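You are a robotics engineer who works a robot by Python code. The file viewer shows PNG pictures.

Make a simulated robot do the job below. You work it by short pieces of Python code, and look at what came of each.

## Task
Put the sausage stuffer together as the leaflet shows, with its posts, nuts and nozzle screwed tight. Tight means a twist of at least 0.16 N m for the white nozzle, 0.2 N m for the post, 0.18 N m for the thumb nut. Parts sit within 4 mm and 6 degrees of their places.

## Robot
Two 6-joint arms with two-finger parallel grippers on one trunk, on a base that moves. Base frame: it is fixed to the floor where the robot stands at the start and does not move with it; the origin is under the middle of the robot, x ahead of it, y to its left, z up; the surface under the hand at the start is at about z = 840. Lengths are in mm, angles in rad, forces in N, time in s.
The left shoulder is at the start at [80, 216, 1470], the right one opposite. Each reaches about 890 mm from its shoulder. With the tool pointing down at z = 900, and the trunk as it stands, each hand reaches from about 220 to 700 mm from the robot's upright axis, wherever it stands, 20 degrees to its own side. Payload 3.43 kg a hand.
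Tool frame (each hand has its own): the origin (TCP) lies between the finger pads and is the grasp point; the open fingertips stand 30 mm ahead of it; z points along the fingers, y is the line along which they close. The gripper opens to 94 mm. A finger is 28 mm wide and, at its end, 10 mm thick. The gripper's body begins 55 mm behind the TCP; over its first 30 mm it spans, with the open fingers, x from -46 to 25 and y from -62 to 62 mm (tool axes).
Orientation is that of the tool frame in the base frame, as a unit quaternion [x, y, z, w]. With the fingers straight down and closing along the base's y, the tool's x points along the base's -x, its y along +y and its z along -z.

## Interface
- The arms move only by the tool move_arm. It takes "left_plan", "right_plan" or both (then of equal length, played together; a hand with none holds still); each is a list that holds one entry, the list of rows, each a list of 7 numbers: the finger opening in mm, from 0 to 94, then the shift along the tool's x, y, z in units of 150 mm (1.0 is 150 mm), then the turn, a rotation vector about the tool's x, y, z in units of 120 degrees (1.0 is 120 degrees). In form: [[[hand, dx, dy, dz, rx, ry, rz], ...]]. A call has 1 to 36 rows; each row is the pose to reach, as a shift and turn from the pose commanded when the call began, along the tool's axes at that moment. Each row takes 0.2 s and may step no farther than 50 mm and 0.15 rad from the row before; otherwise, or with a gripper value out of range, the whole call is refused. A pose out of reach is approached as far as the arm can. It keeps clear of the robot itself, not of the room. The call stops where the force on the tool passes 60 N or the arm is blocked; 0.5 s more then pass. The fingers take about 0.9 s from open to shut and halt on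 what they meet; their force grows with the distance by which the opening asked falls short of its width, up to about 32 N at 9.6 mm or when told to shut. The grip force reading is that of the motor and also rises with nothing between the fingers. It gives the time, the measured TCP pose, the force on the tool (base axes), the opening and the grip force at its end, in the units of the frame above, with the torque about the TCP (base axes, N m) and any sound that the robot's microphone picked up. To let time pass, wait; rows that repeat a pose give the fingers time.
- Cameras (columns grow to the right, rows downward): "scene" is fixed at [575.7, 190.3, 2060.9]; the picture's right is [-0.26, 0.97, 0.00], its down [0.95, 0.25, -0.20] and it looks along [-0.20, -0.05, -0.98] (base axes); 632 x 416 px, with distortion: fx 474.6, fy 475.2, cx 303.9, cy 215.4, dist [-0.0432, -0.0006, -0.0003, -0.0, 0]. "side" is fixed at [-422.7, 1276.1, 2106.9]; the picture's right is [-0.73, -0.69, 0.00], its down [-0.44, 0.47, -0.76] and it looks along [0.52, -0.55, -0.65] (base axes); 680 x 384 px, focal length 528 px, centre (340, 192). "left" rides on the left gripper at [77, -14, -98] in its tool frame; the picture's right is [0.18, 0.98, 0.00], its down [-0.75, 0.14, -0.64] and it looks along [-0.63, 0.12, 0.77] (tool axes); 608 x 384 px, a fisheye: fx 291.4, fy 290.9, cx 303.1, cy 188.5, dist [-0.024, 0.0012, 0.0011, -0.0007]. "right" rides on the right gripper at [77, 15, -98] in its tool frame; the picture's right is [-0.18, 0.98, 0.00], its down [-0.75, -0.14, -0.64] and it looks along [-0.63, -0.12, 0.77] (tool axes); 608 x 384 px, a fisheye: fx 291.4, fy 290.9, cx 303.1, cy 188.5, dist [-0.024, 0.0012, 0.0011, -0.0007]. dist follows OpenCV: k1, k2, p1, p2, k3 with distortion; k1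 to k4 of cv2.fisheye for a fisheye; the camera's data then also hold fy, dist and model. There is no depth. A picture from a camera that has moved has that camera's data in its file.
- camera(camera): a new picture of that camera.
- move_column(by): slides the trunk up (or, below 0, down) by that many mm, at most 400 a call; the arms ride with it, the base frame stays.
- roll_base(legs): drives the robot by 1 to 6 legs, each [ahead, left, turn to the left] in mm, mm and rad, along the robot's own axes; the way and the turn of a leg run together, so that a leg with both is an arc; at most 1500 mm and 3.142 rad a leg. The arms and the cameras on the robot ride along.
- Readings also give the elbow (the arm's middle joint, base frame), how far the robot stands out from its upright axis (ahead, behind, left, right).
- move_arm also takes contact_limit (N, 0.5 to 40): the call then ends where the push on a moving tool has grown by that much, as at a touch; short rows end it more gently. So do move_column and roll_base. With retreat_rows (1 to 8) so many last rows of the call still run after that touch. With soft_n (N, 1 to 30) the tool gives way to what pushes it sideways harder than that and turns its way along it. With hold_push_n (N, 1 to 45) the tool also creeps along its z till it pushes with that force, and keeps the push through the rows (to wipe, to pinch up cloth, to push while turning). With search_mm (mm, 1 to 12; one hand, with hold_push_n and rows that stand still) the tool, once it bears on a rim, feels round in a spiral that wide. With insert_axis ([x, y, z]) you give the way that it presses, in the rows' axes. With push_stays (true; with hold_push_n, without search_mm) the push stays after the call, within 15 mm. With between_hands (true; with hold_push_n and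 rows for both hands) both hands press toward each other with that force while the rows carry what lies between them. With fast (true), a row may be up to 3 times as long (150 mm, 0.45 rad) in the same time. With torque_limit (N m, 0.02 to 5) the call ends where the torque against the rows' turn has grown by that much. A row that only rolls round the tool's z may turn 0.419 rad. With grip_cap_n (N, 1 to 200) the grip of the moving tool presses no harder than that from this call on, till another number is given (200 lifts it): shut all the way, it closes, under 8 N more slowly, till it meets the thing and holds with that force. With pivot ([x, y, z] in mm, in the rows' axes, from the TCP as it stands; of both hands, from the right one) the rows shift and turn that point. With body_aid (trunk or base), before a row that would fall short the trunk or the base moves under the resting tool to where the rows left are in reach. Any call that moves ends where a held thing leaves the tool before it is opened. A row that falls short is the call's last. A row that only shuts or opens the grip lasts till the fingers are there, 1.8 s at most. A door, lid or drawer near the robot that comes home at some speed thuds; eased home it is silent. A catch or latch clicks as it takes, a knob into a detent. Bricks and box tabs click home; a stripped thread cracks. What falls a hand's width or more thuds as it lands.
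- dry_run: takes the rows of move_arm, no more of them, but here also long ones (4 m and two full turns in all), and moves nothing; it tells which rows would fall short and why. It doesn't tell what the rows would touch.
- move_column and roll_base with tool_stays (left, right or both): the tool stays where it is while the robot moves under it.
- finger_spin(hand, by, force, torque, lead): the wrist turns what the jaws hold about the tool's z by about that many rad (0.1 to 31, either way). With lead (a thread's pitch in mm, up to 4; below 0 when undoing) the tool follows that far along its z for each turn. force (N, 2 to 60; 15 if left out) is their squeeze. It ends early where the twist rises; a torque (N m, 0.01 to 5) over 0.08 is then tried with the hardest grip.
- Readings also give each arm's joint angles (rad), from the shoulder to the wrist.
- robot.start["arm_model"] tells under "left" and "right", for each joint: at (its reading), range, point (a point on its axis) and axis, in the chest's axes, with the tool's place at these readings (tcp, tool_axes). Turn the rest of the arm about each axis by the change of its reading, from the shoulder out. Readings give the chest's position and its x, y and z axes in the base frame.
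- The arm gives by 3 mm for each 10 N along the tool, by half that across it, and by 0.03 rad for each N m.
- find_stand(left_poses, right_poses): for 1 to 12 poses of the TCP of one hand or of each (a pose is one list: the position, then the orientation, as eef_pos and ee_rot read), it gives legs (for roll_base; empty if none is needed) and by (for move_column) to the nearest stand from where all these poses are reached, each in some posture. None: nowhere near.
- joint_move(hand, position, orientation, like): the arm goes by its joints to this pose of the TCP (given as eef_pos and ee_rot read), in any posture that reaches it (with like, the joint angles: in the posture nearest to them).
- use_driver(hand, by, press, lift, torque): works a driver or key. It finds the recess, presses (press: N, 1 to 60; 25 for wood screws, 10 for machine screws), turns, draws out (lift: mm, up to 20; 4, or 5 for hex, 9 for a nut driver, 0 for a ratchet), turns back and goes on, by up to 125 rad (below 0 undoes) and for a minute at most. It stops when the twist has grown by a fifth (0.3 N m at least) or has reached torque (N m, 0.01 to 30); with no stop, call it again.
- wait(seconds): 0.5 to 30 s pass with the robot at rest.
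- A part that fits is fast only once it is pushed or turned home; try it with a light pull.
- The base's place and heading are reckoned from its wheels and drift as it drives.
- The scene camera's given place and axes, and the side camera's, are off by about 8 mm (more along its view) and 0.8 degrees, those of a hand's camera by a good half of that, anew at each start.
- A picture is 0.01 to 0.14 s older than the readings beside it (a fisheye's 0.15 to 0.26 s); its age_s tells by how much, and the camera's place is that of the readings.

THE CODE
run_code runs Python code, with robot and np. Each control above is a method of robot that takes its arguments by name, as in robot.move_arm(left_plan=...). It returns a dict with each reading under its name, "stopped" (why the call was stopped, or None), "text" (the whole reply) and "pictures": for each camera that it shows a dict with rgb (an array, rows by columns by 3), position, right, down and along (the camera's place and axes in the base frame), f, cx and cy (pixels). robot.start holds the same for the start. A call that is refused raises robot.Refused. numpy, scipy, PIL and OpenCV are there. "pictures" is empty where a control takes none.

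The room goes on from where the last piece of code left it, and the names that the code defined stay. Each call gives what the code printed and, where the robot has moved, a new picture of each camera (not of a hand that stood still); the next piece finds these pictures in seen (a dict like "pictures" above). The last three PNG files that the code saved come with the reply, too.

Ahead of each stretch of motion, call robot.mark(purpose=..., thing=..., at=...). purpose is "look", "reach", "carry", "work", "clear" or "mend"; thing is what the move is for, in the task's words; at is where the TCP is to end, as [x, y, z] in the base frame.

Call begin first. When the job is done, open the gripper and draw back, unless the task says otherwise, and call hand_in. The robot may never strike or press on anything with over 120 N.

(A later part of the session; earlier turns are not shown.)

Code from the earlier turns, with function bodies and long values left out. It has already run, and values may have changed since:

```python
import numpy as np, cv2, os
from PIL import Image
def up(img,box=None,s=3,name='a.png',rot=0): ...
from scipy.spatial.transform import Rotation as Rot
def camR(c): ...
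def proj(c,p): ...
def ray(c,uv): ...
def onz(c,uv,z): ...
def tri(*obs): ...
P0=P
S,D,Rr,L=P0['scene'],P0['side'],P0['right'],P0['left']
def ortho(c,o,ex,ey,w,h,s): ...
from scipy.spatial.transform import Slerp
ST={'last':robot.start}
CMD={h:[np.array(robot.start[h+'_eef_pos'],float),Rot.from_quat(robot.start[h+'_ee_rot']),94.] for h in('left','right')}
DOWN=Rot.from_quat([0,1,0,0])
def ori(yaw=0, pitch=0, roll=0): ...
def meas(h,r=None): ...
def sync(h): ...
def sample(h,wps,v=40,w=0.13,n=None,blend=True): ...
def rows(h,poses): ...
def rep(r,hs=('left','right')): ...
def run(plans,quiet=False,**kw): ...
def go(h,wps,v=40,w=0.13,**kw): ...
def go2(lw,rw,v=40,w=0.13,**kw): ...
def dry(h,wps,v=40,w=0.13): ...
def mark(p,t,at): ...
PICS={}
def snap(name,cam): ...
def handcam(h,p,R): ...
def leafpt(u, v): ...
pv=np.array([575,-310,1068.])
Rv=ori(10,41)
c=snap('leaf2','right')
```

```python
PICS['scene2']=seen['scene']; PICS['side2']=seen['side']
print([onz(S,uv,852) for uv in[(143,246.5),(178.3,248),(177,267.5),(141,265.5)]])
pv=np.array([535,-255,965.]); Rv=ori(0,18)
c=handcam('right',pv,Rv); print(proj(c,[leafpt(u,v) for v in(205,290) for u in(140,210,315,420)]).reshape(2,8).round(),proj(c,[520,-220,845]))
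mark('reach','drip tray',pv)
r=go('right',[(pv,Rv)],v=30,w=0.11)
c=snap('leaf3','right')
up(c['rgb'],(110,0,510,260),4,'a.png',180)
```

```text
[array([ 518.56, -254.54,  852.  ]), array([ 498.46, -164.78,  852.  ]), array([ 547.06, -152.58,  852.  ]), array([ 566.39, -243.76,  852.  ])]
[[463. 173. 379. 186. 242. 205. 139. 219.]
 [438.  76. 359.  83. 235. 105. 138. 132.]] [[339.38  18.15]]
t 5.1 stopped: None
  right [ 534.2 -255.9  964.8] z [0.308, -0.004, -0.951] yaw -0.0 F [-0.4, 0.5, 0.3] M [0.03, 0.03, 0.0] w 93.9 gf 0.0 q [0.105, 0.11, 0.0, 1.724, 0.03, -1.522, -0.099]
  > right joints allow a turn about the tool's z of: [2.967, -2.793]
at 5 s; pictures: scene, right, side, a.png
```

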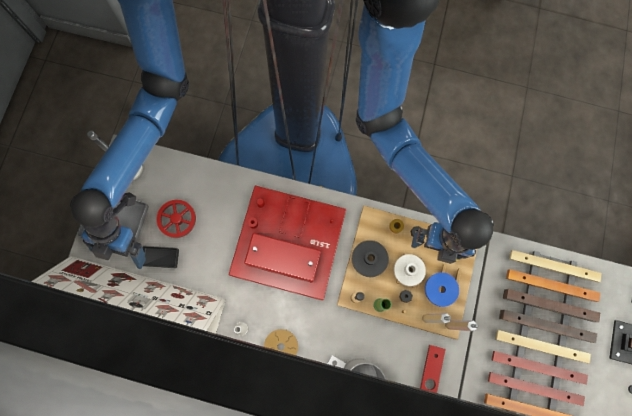

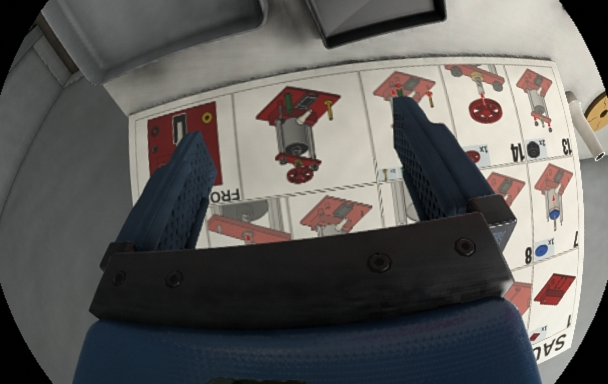

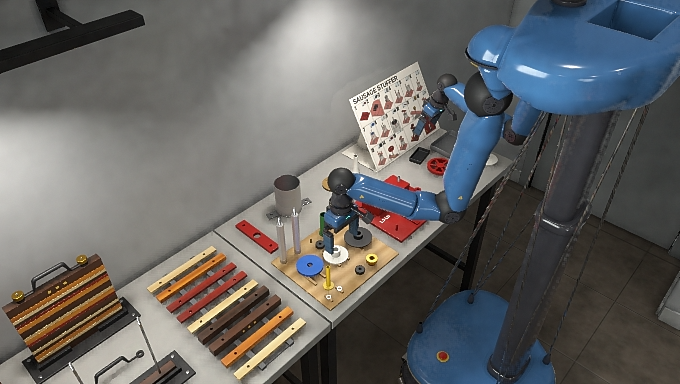

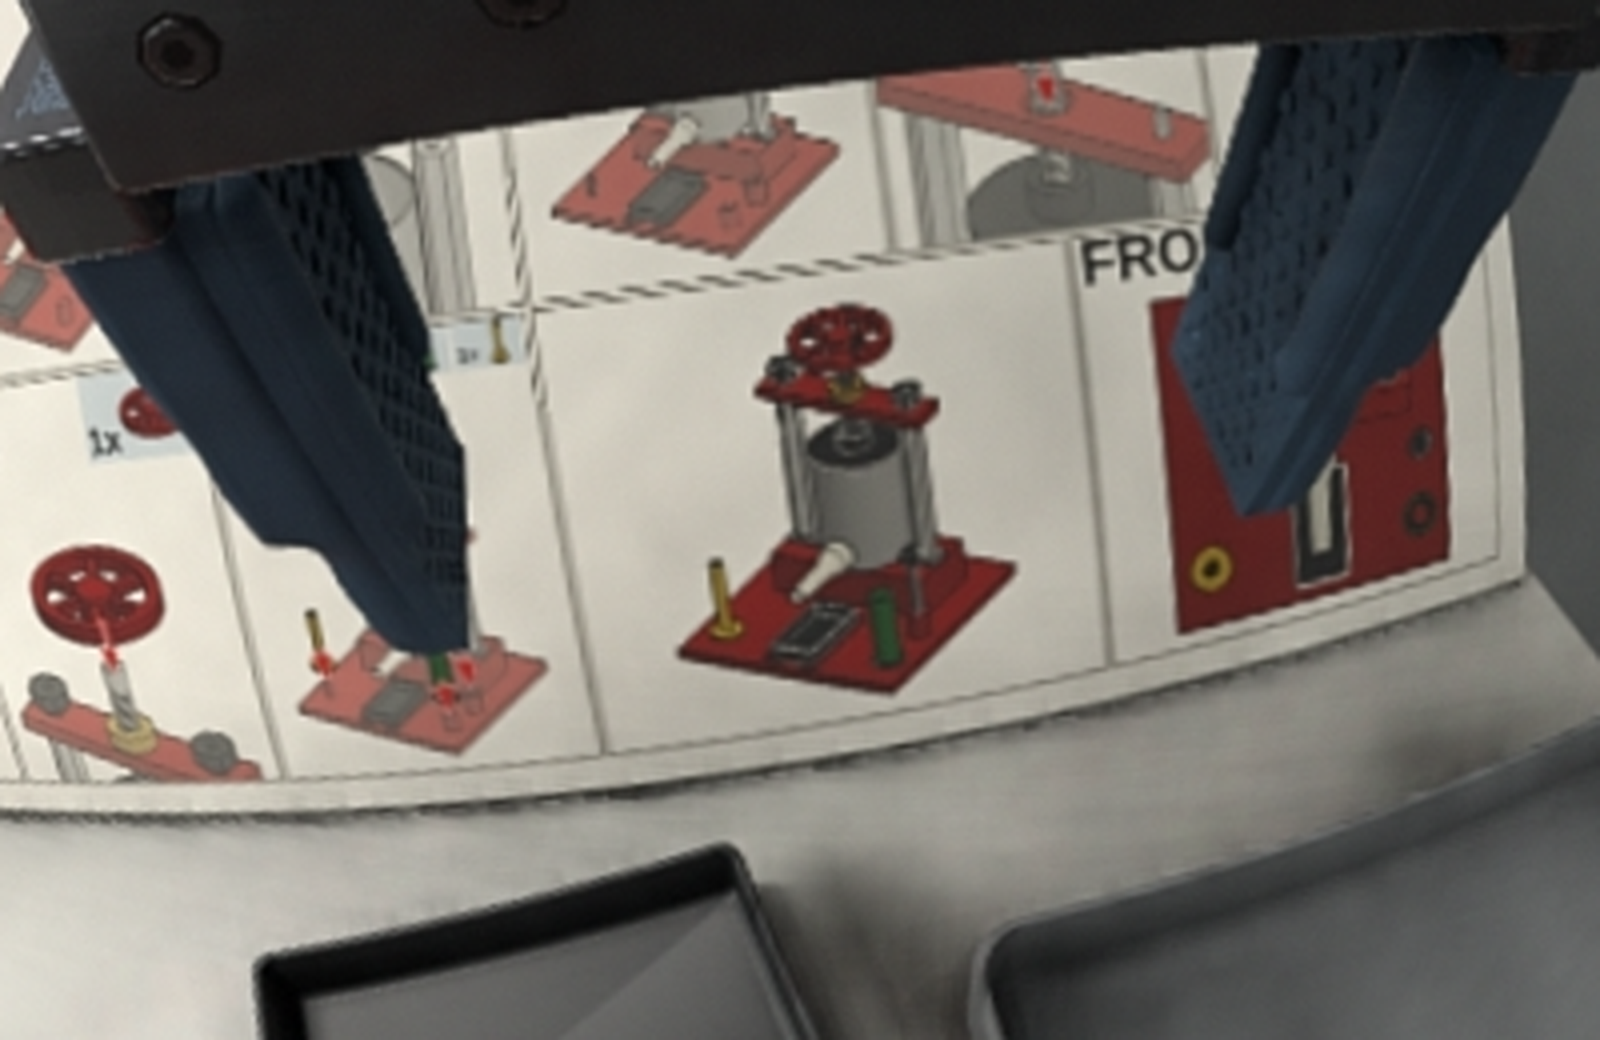

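```python
def avg(name,cam,n=5):
    cs=[robot.camera(camera=cam)['pictures'][cam] for i in range(n)]
    c=dict(cs[-1]); c['rgb']=np.mean([x['rgb'].astype(float) for x in cs],0).round().astype(np.uint8)
    if cam in('left','right'): c['tcp']=meas(cam)
    PICS[name]=c; return c
def grid(c,box,s,name,pts=None,step=10,gam=1,rot=False):
    x0,y0,x1,y1=box
    img=c['rgb']
    if gam!=1: img=(255*(img/255.)**gam).astype(np.uint8)
    M=np.array([[1/s,0,x0],[0,1/s,y0]],np.float32)
    im=cv2.warpAffine(img,M,(int((x1-x0)*s),int((y1-y0)*s)),flags=cv2.INTER_CUBIC|cv2.WARP_INVERSE_MAP)
    if step:
      for x in range(int(np.ceil(x0/step)*step),int(x1),step):
        X=int((x-x0)*s); cv2.line(im,(X,0),(X,8),(0,255,255),1); cv2.putText(im,str(x),(X+2,20),0,0.4,(0,255,255),1)
      for y in range(int(np.ceil(y0/step)*step),int(y1),step):
        Y=int((y-y0)*s); cv2.line(im,(0,Y),(8,Y),(0,255,255),1); cv2.putText(im,str(y),(10,Y+4),0,0.4,(0,255,255),1)
    if pts is not None:
        for p in pts:
            if np.all(np.abs(p)<5000): cv2.circle(im,(int(round((p[0]-x0)*s)),int(round((p[1]-y0)*s))),1,(0,255,0),-1)
    if name: Image.fromarray(im).save(name)
    return im
S=avg('scene3','scene',8); D=avg('side3','side',8); L=avg('left0','left',6); c=avg('leaf3','right',5)
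grid(S,(220,175,360,315),10,'a.png',gam=0.8)
grid(S,(320,195,490,400),7,'b.png',gam=0.8)
grid(D,(230,150,440,320),7,'c.png',gam=0.8)
```

```text
at 5 s; pictures: a.png, b.png, c.png
```

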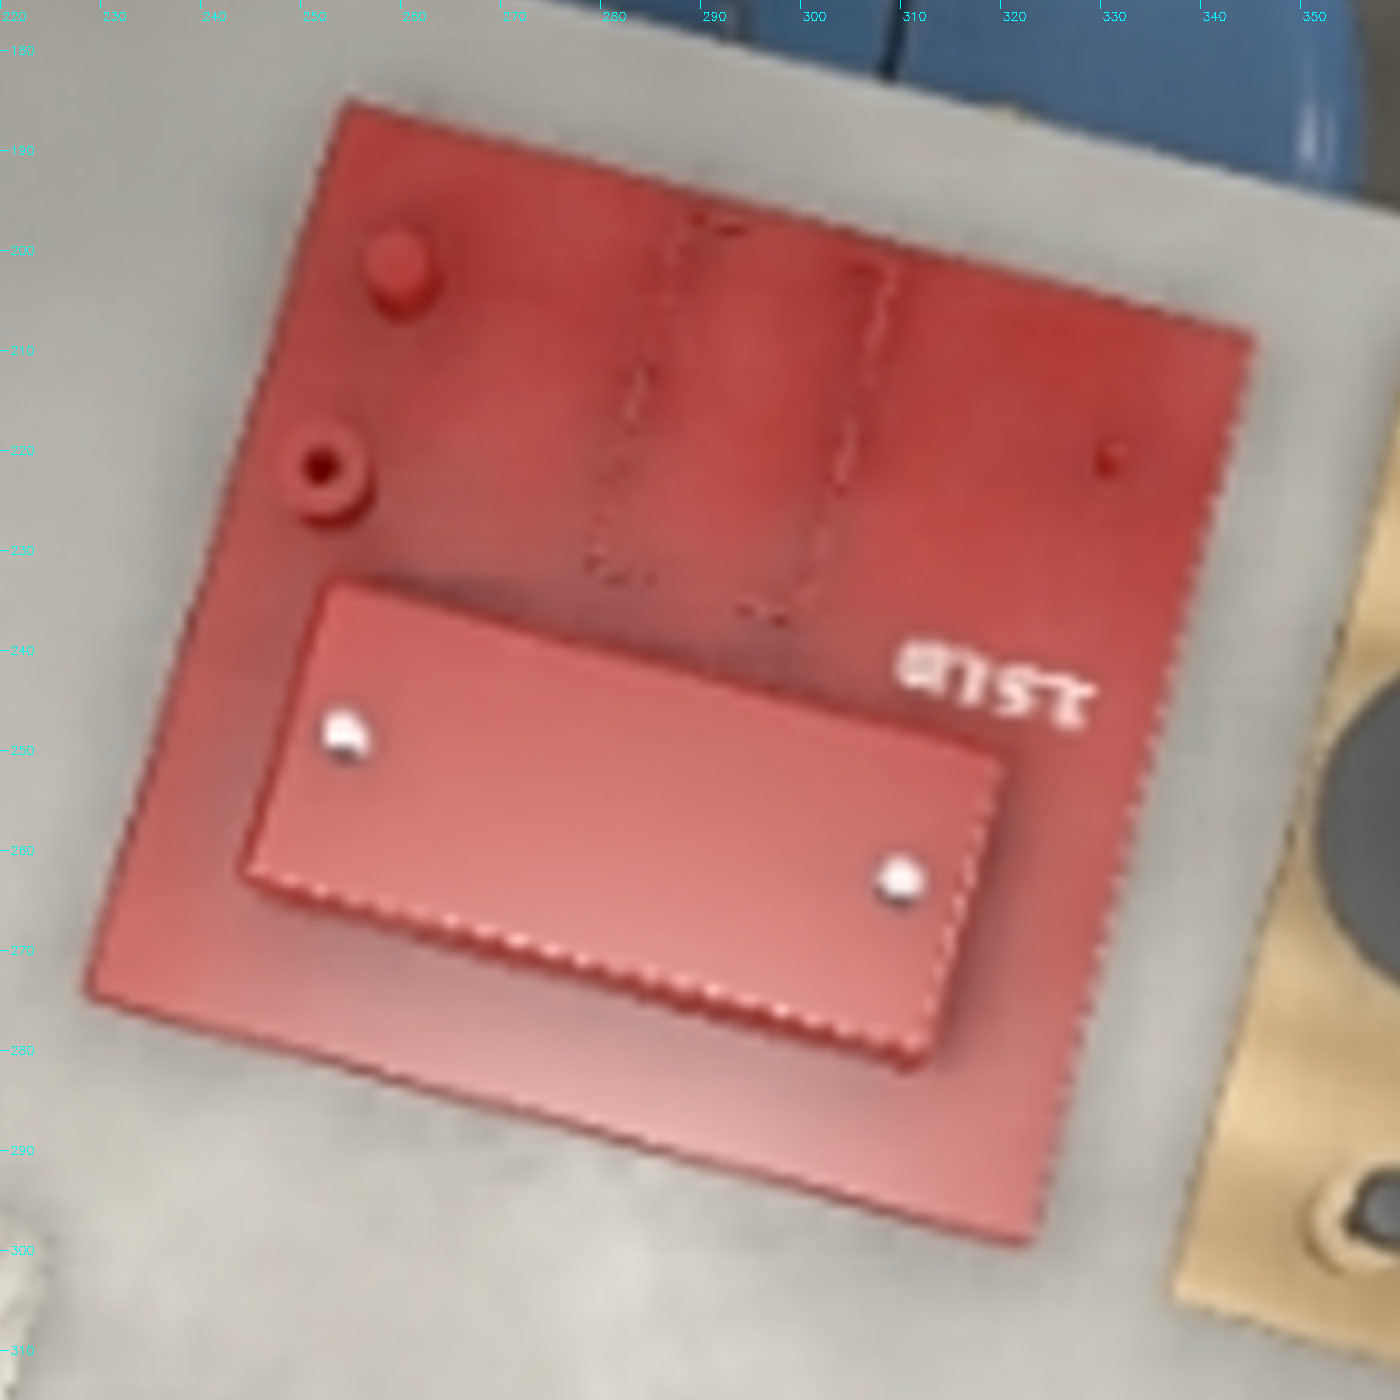

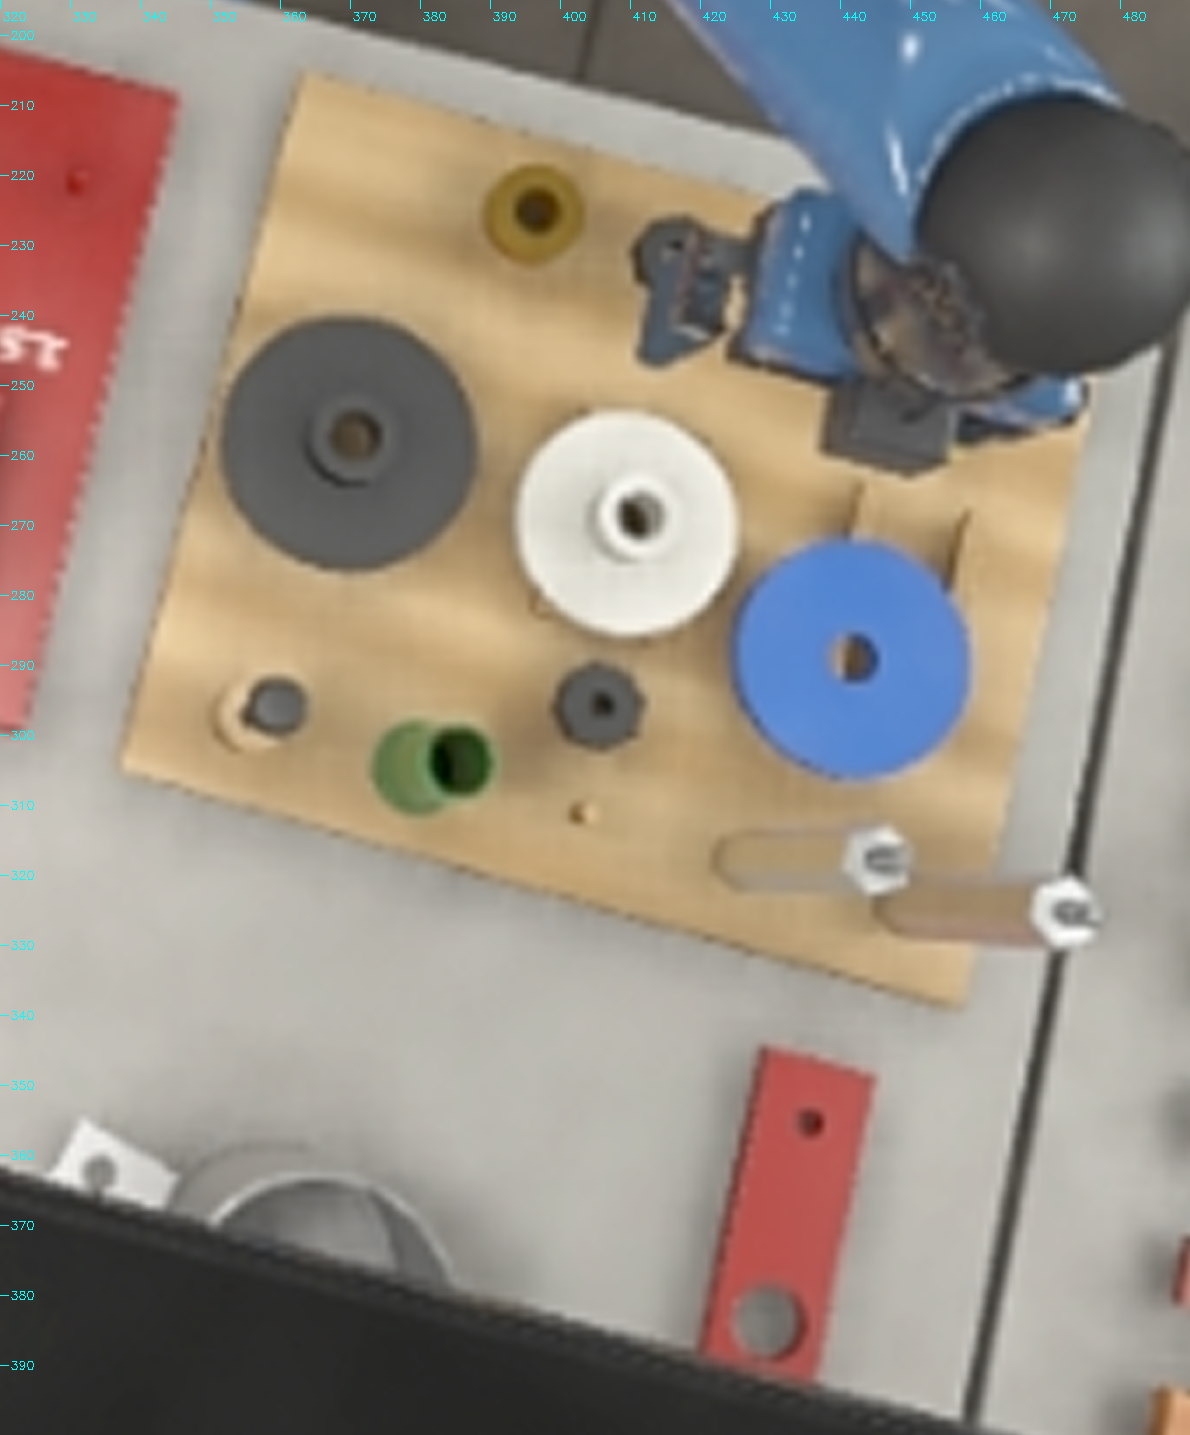

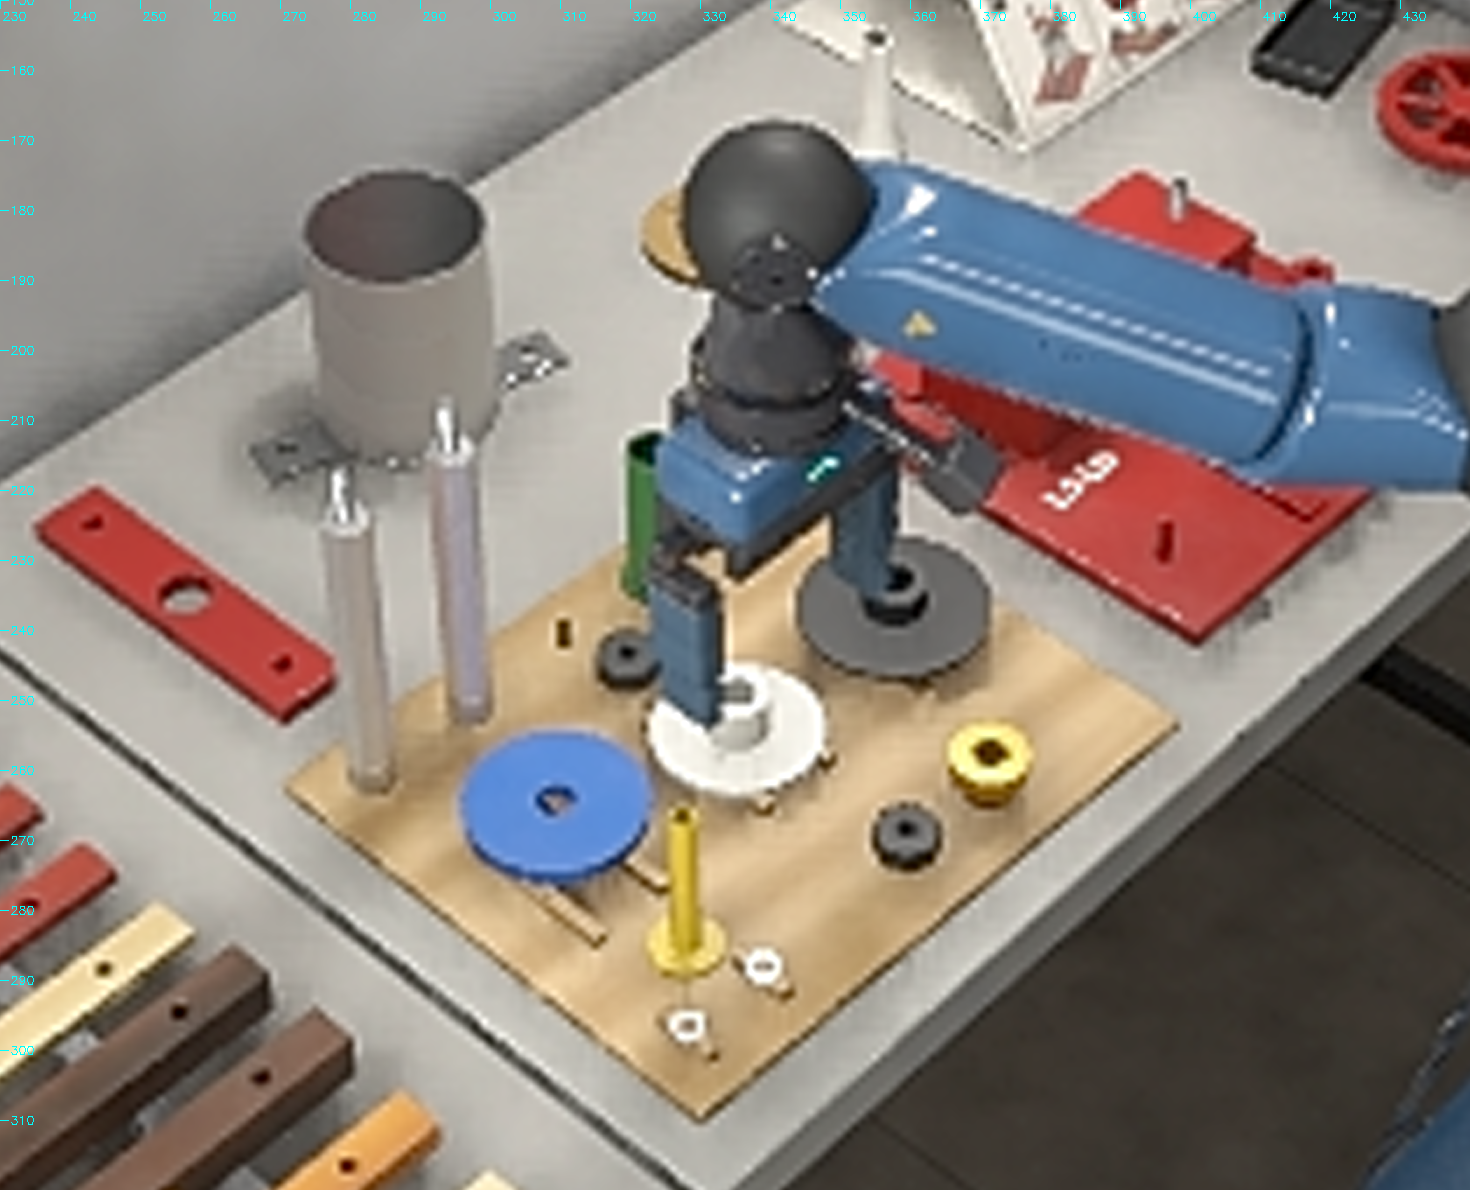

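```python
grid(L,(0,0,230,270),5,'a.png',gam=0.8)
grid(L,(200,0,480,270),5,'b.png',gam=0.8)
grid(P0['right'],(380,0,608,210),6,'c.png',gam=0.8)
```

```text
at 5 s; pictures: a.png, b.png, c.png
```

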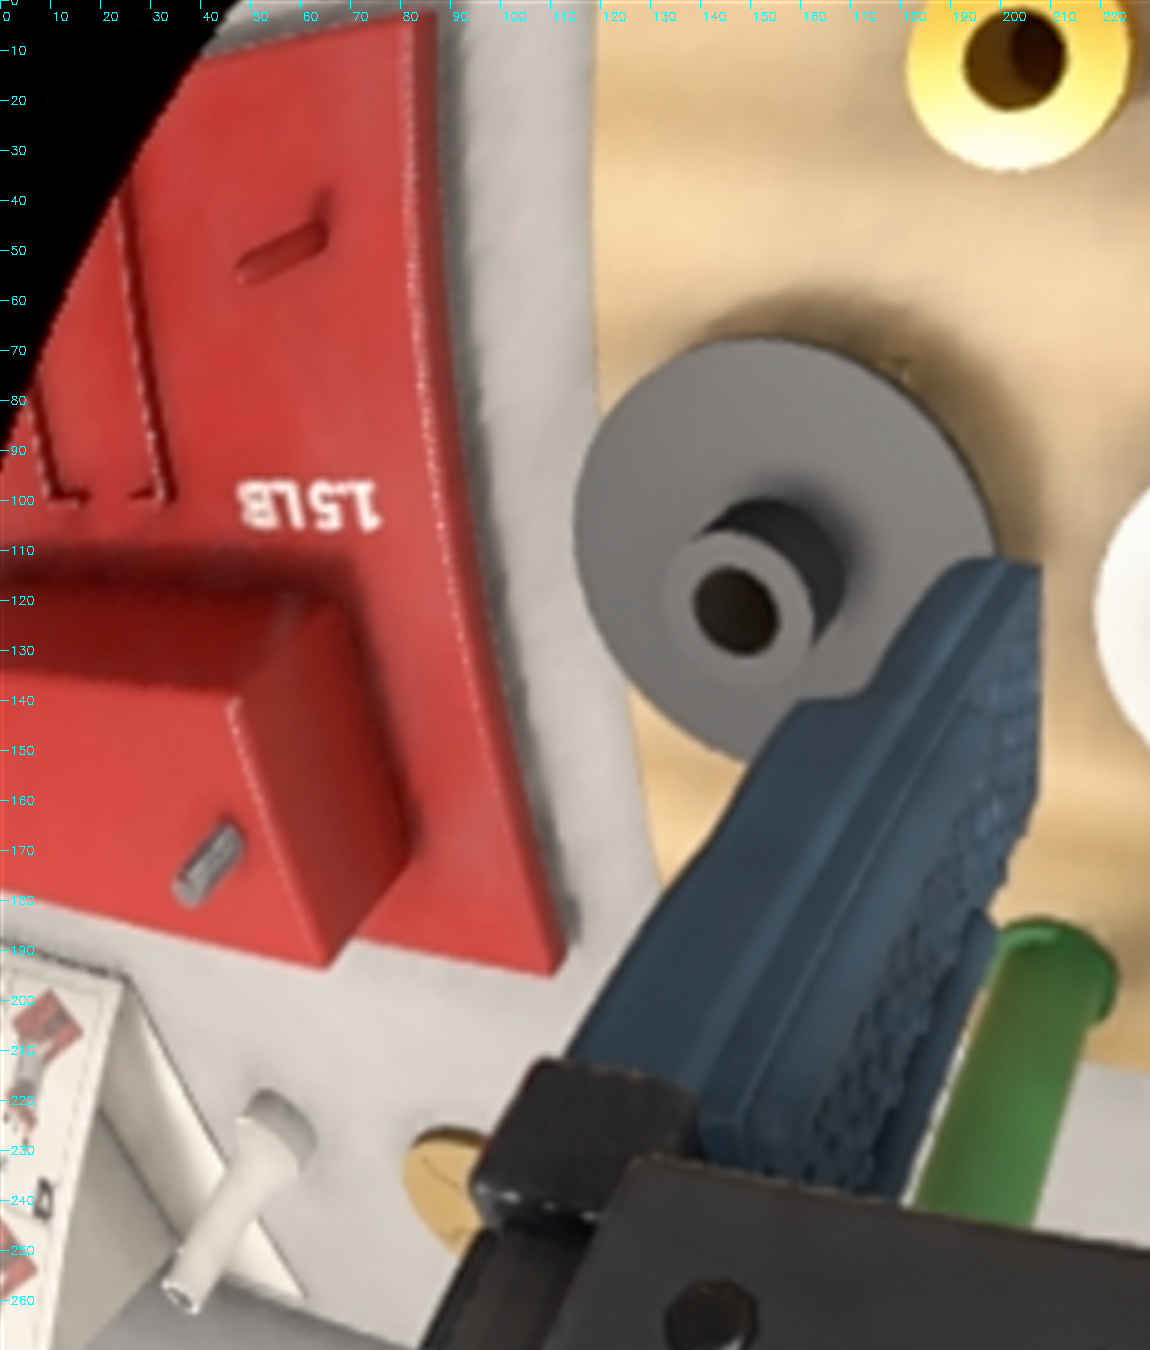

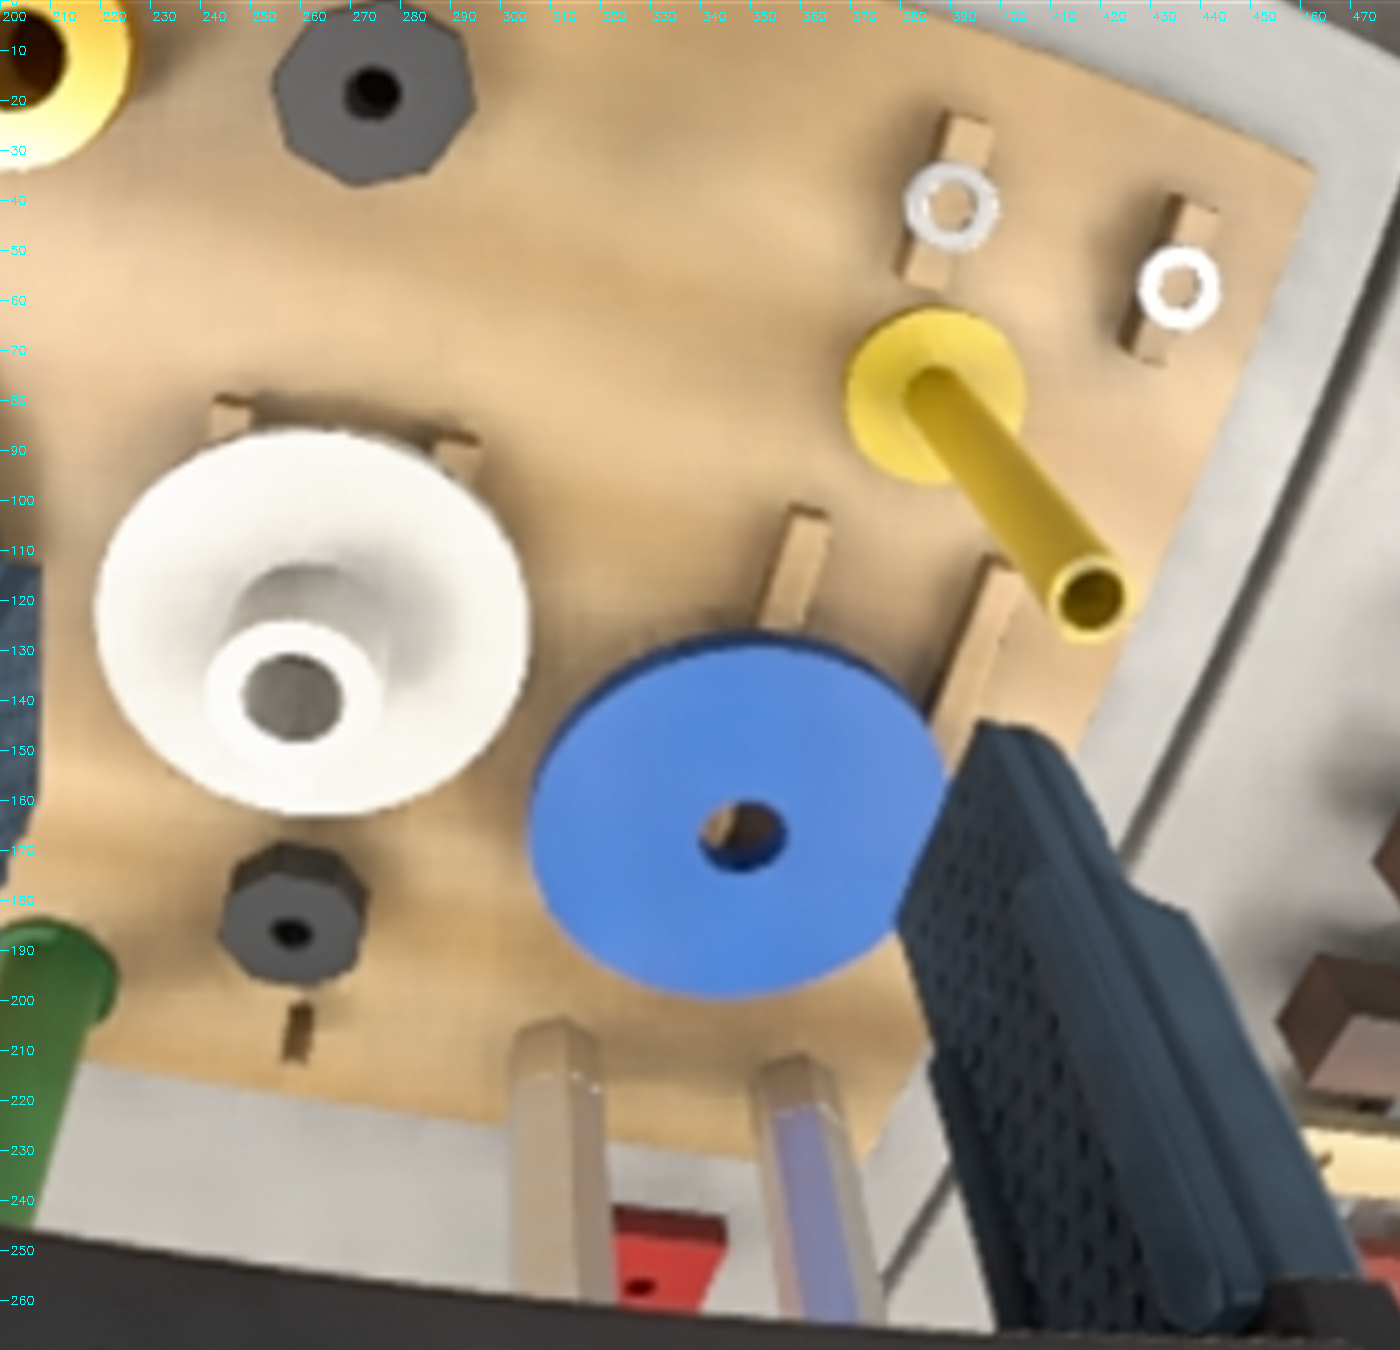

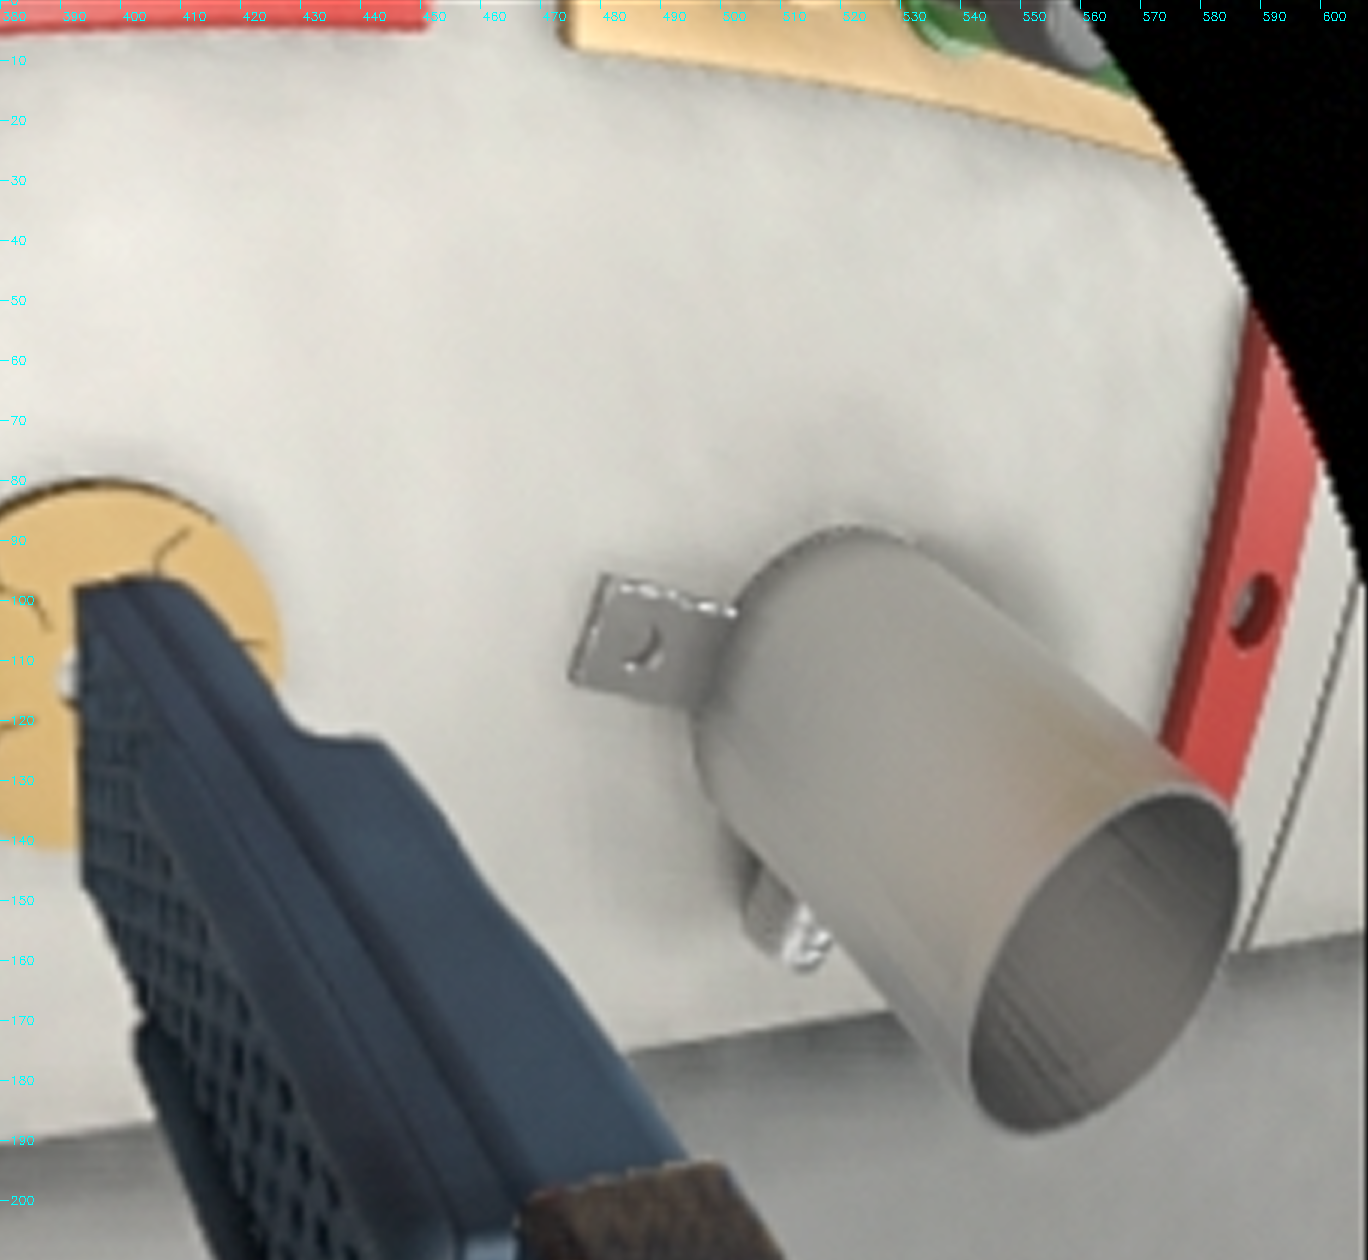

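```python
grid(P0['right'],(0,0,340,210),4.5,'a.png',gam=0.8)
grid(PICS['scene2'],(60,120,260,345),6,'b.png',gam=0.8)
grid(PICS['side2'],(335,50,520,200),7,'c.png',gam=0.8)
```

```text
at 5 s; pictures: a.png, b.png, c.png
```

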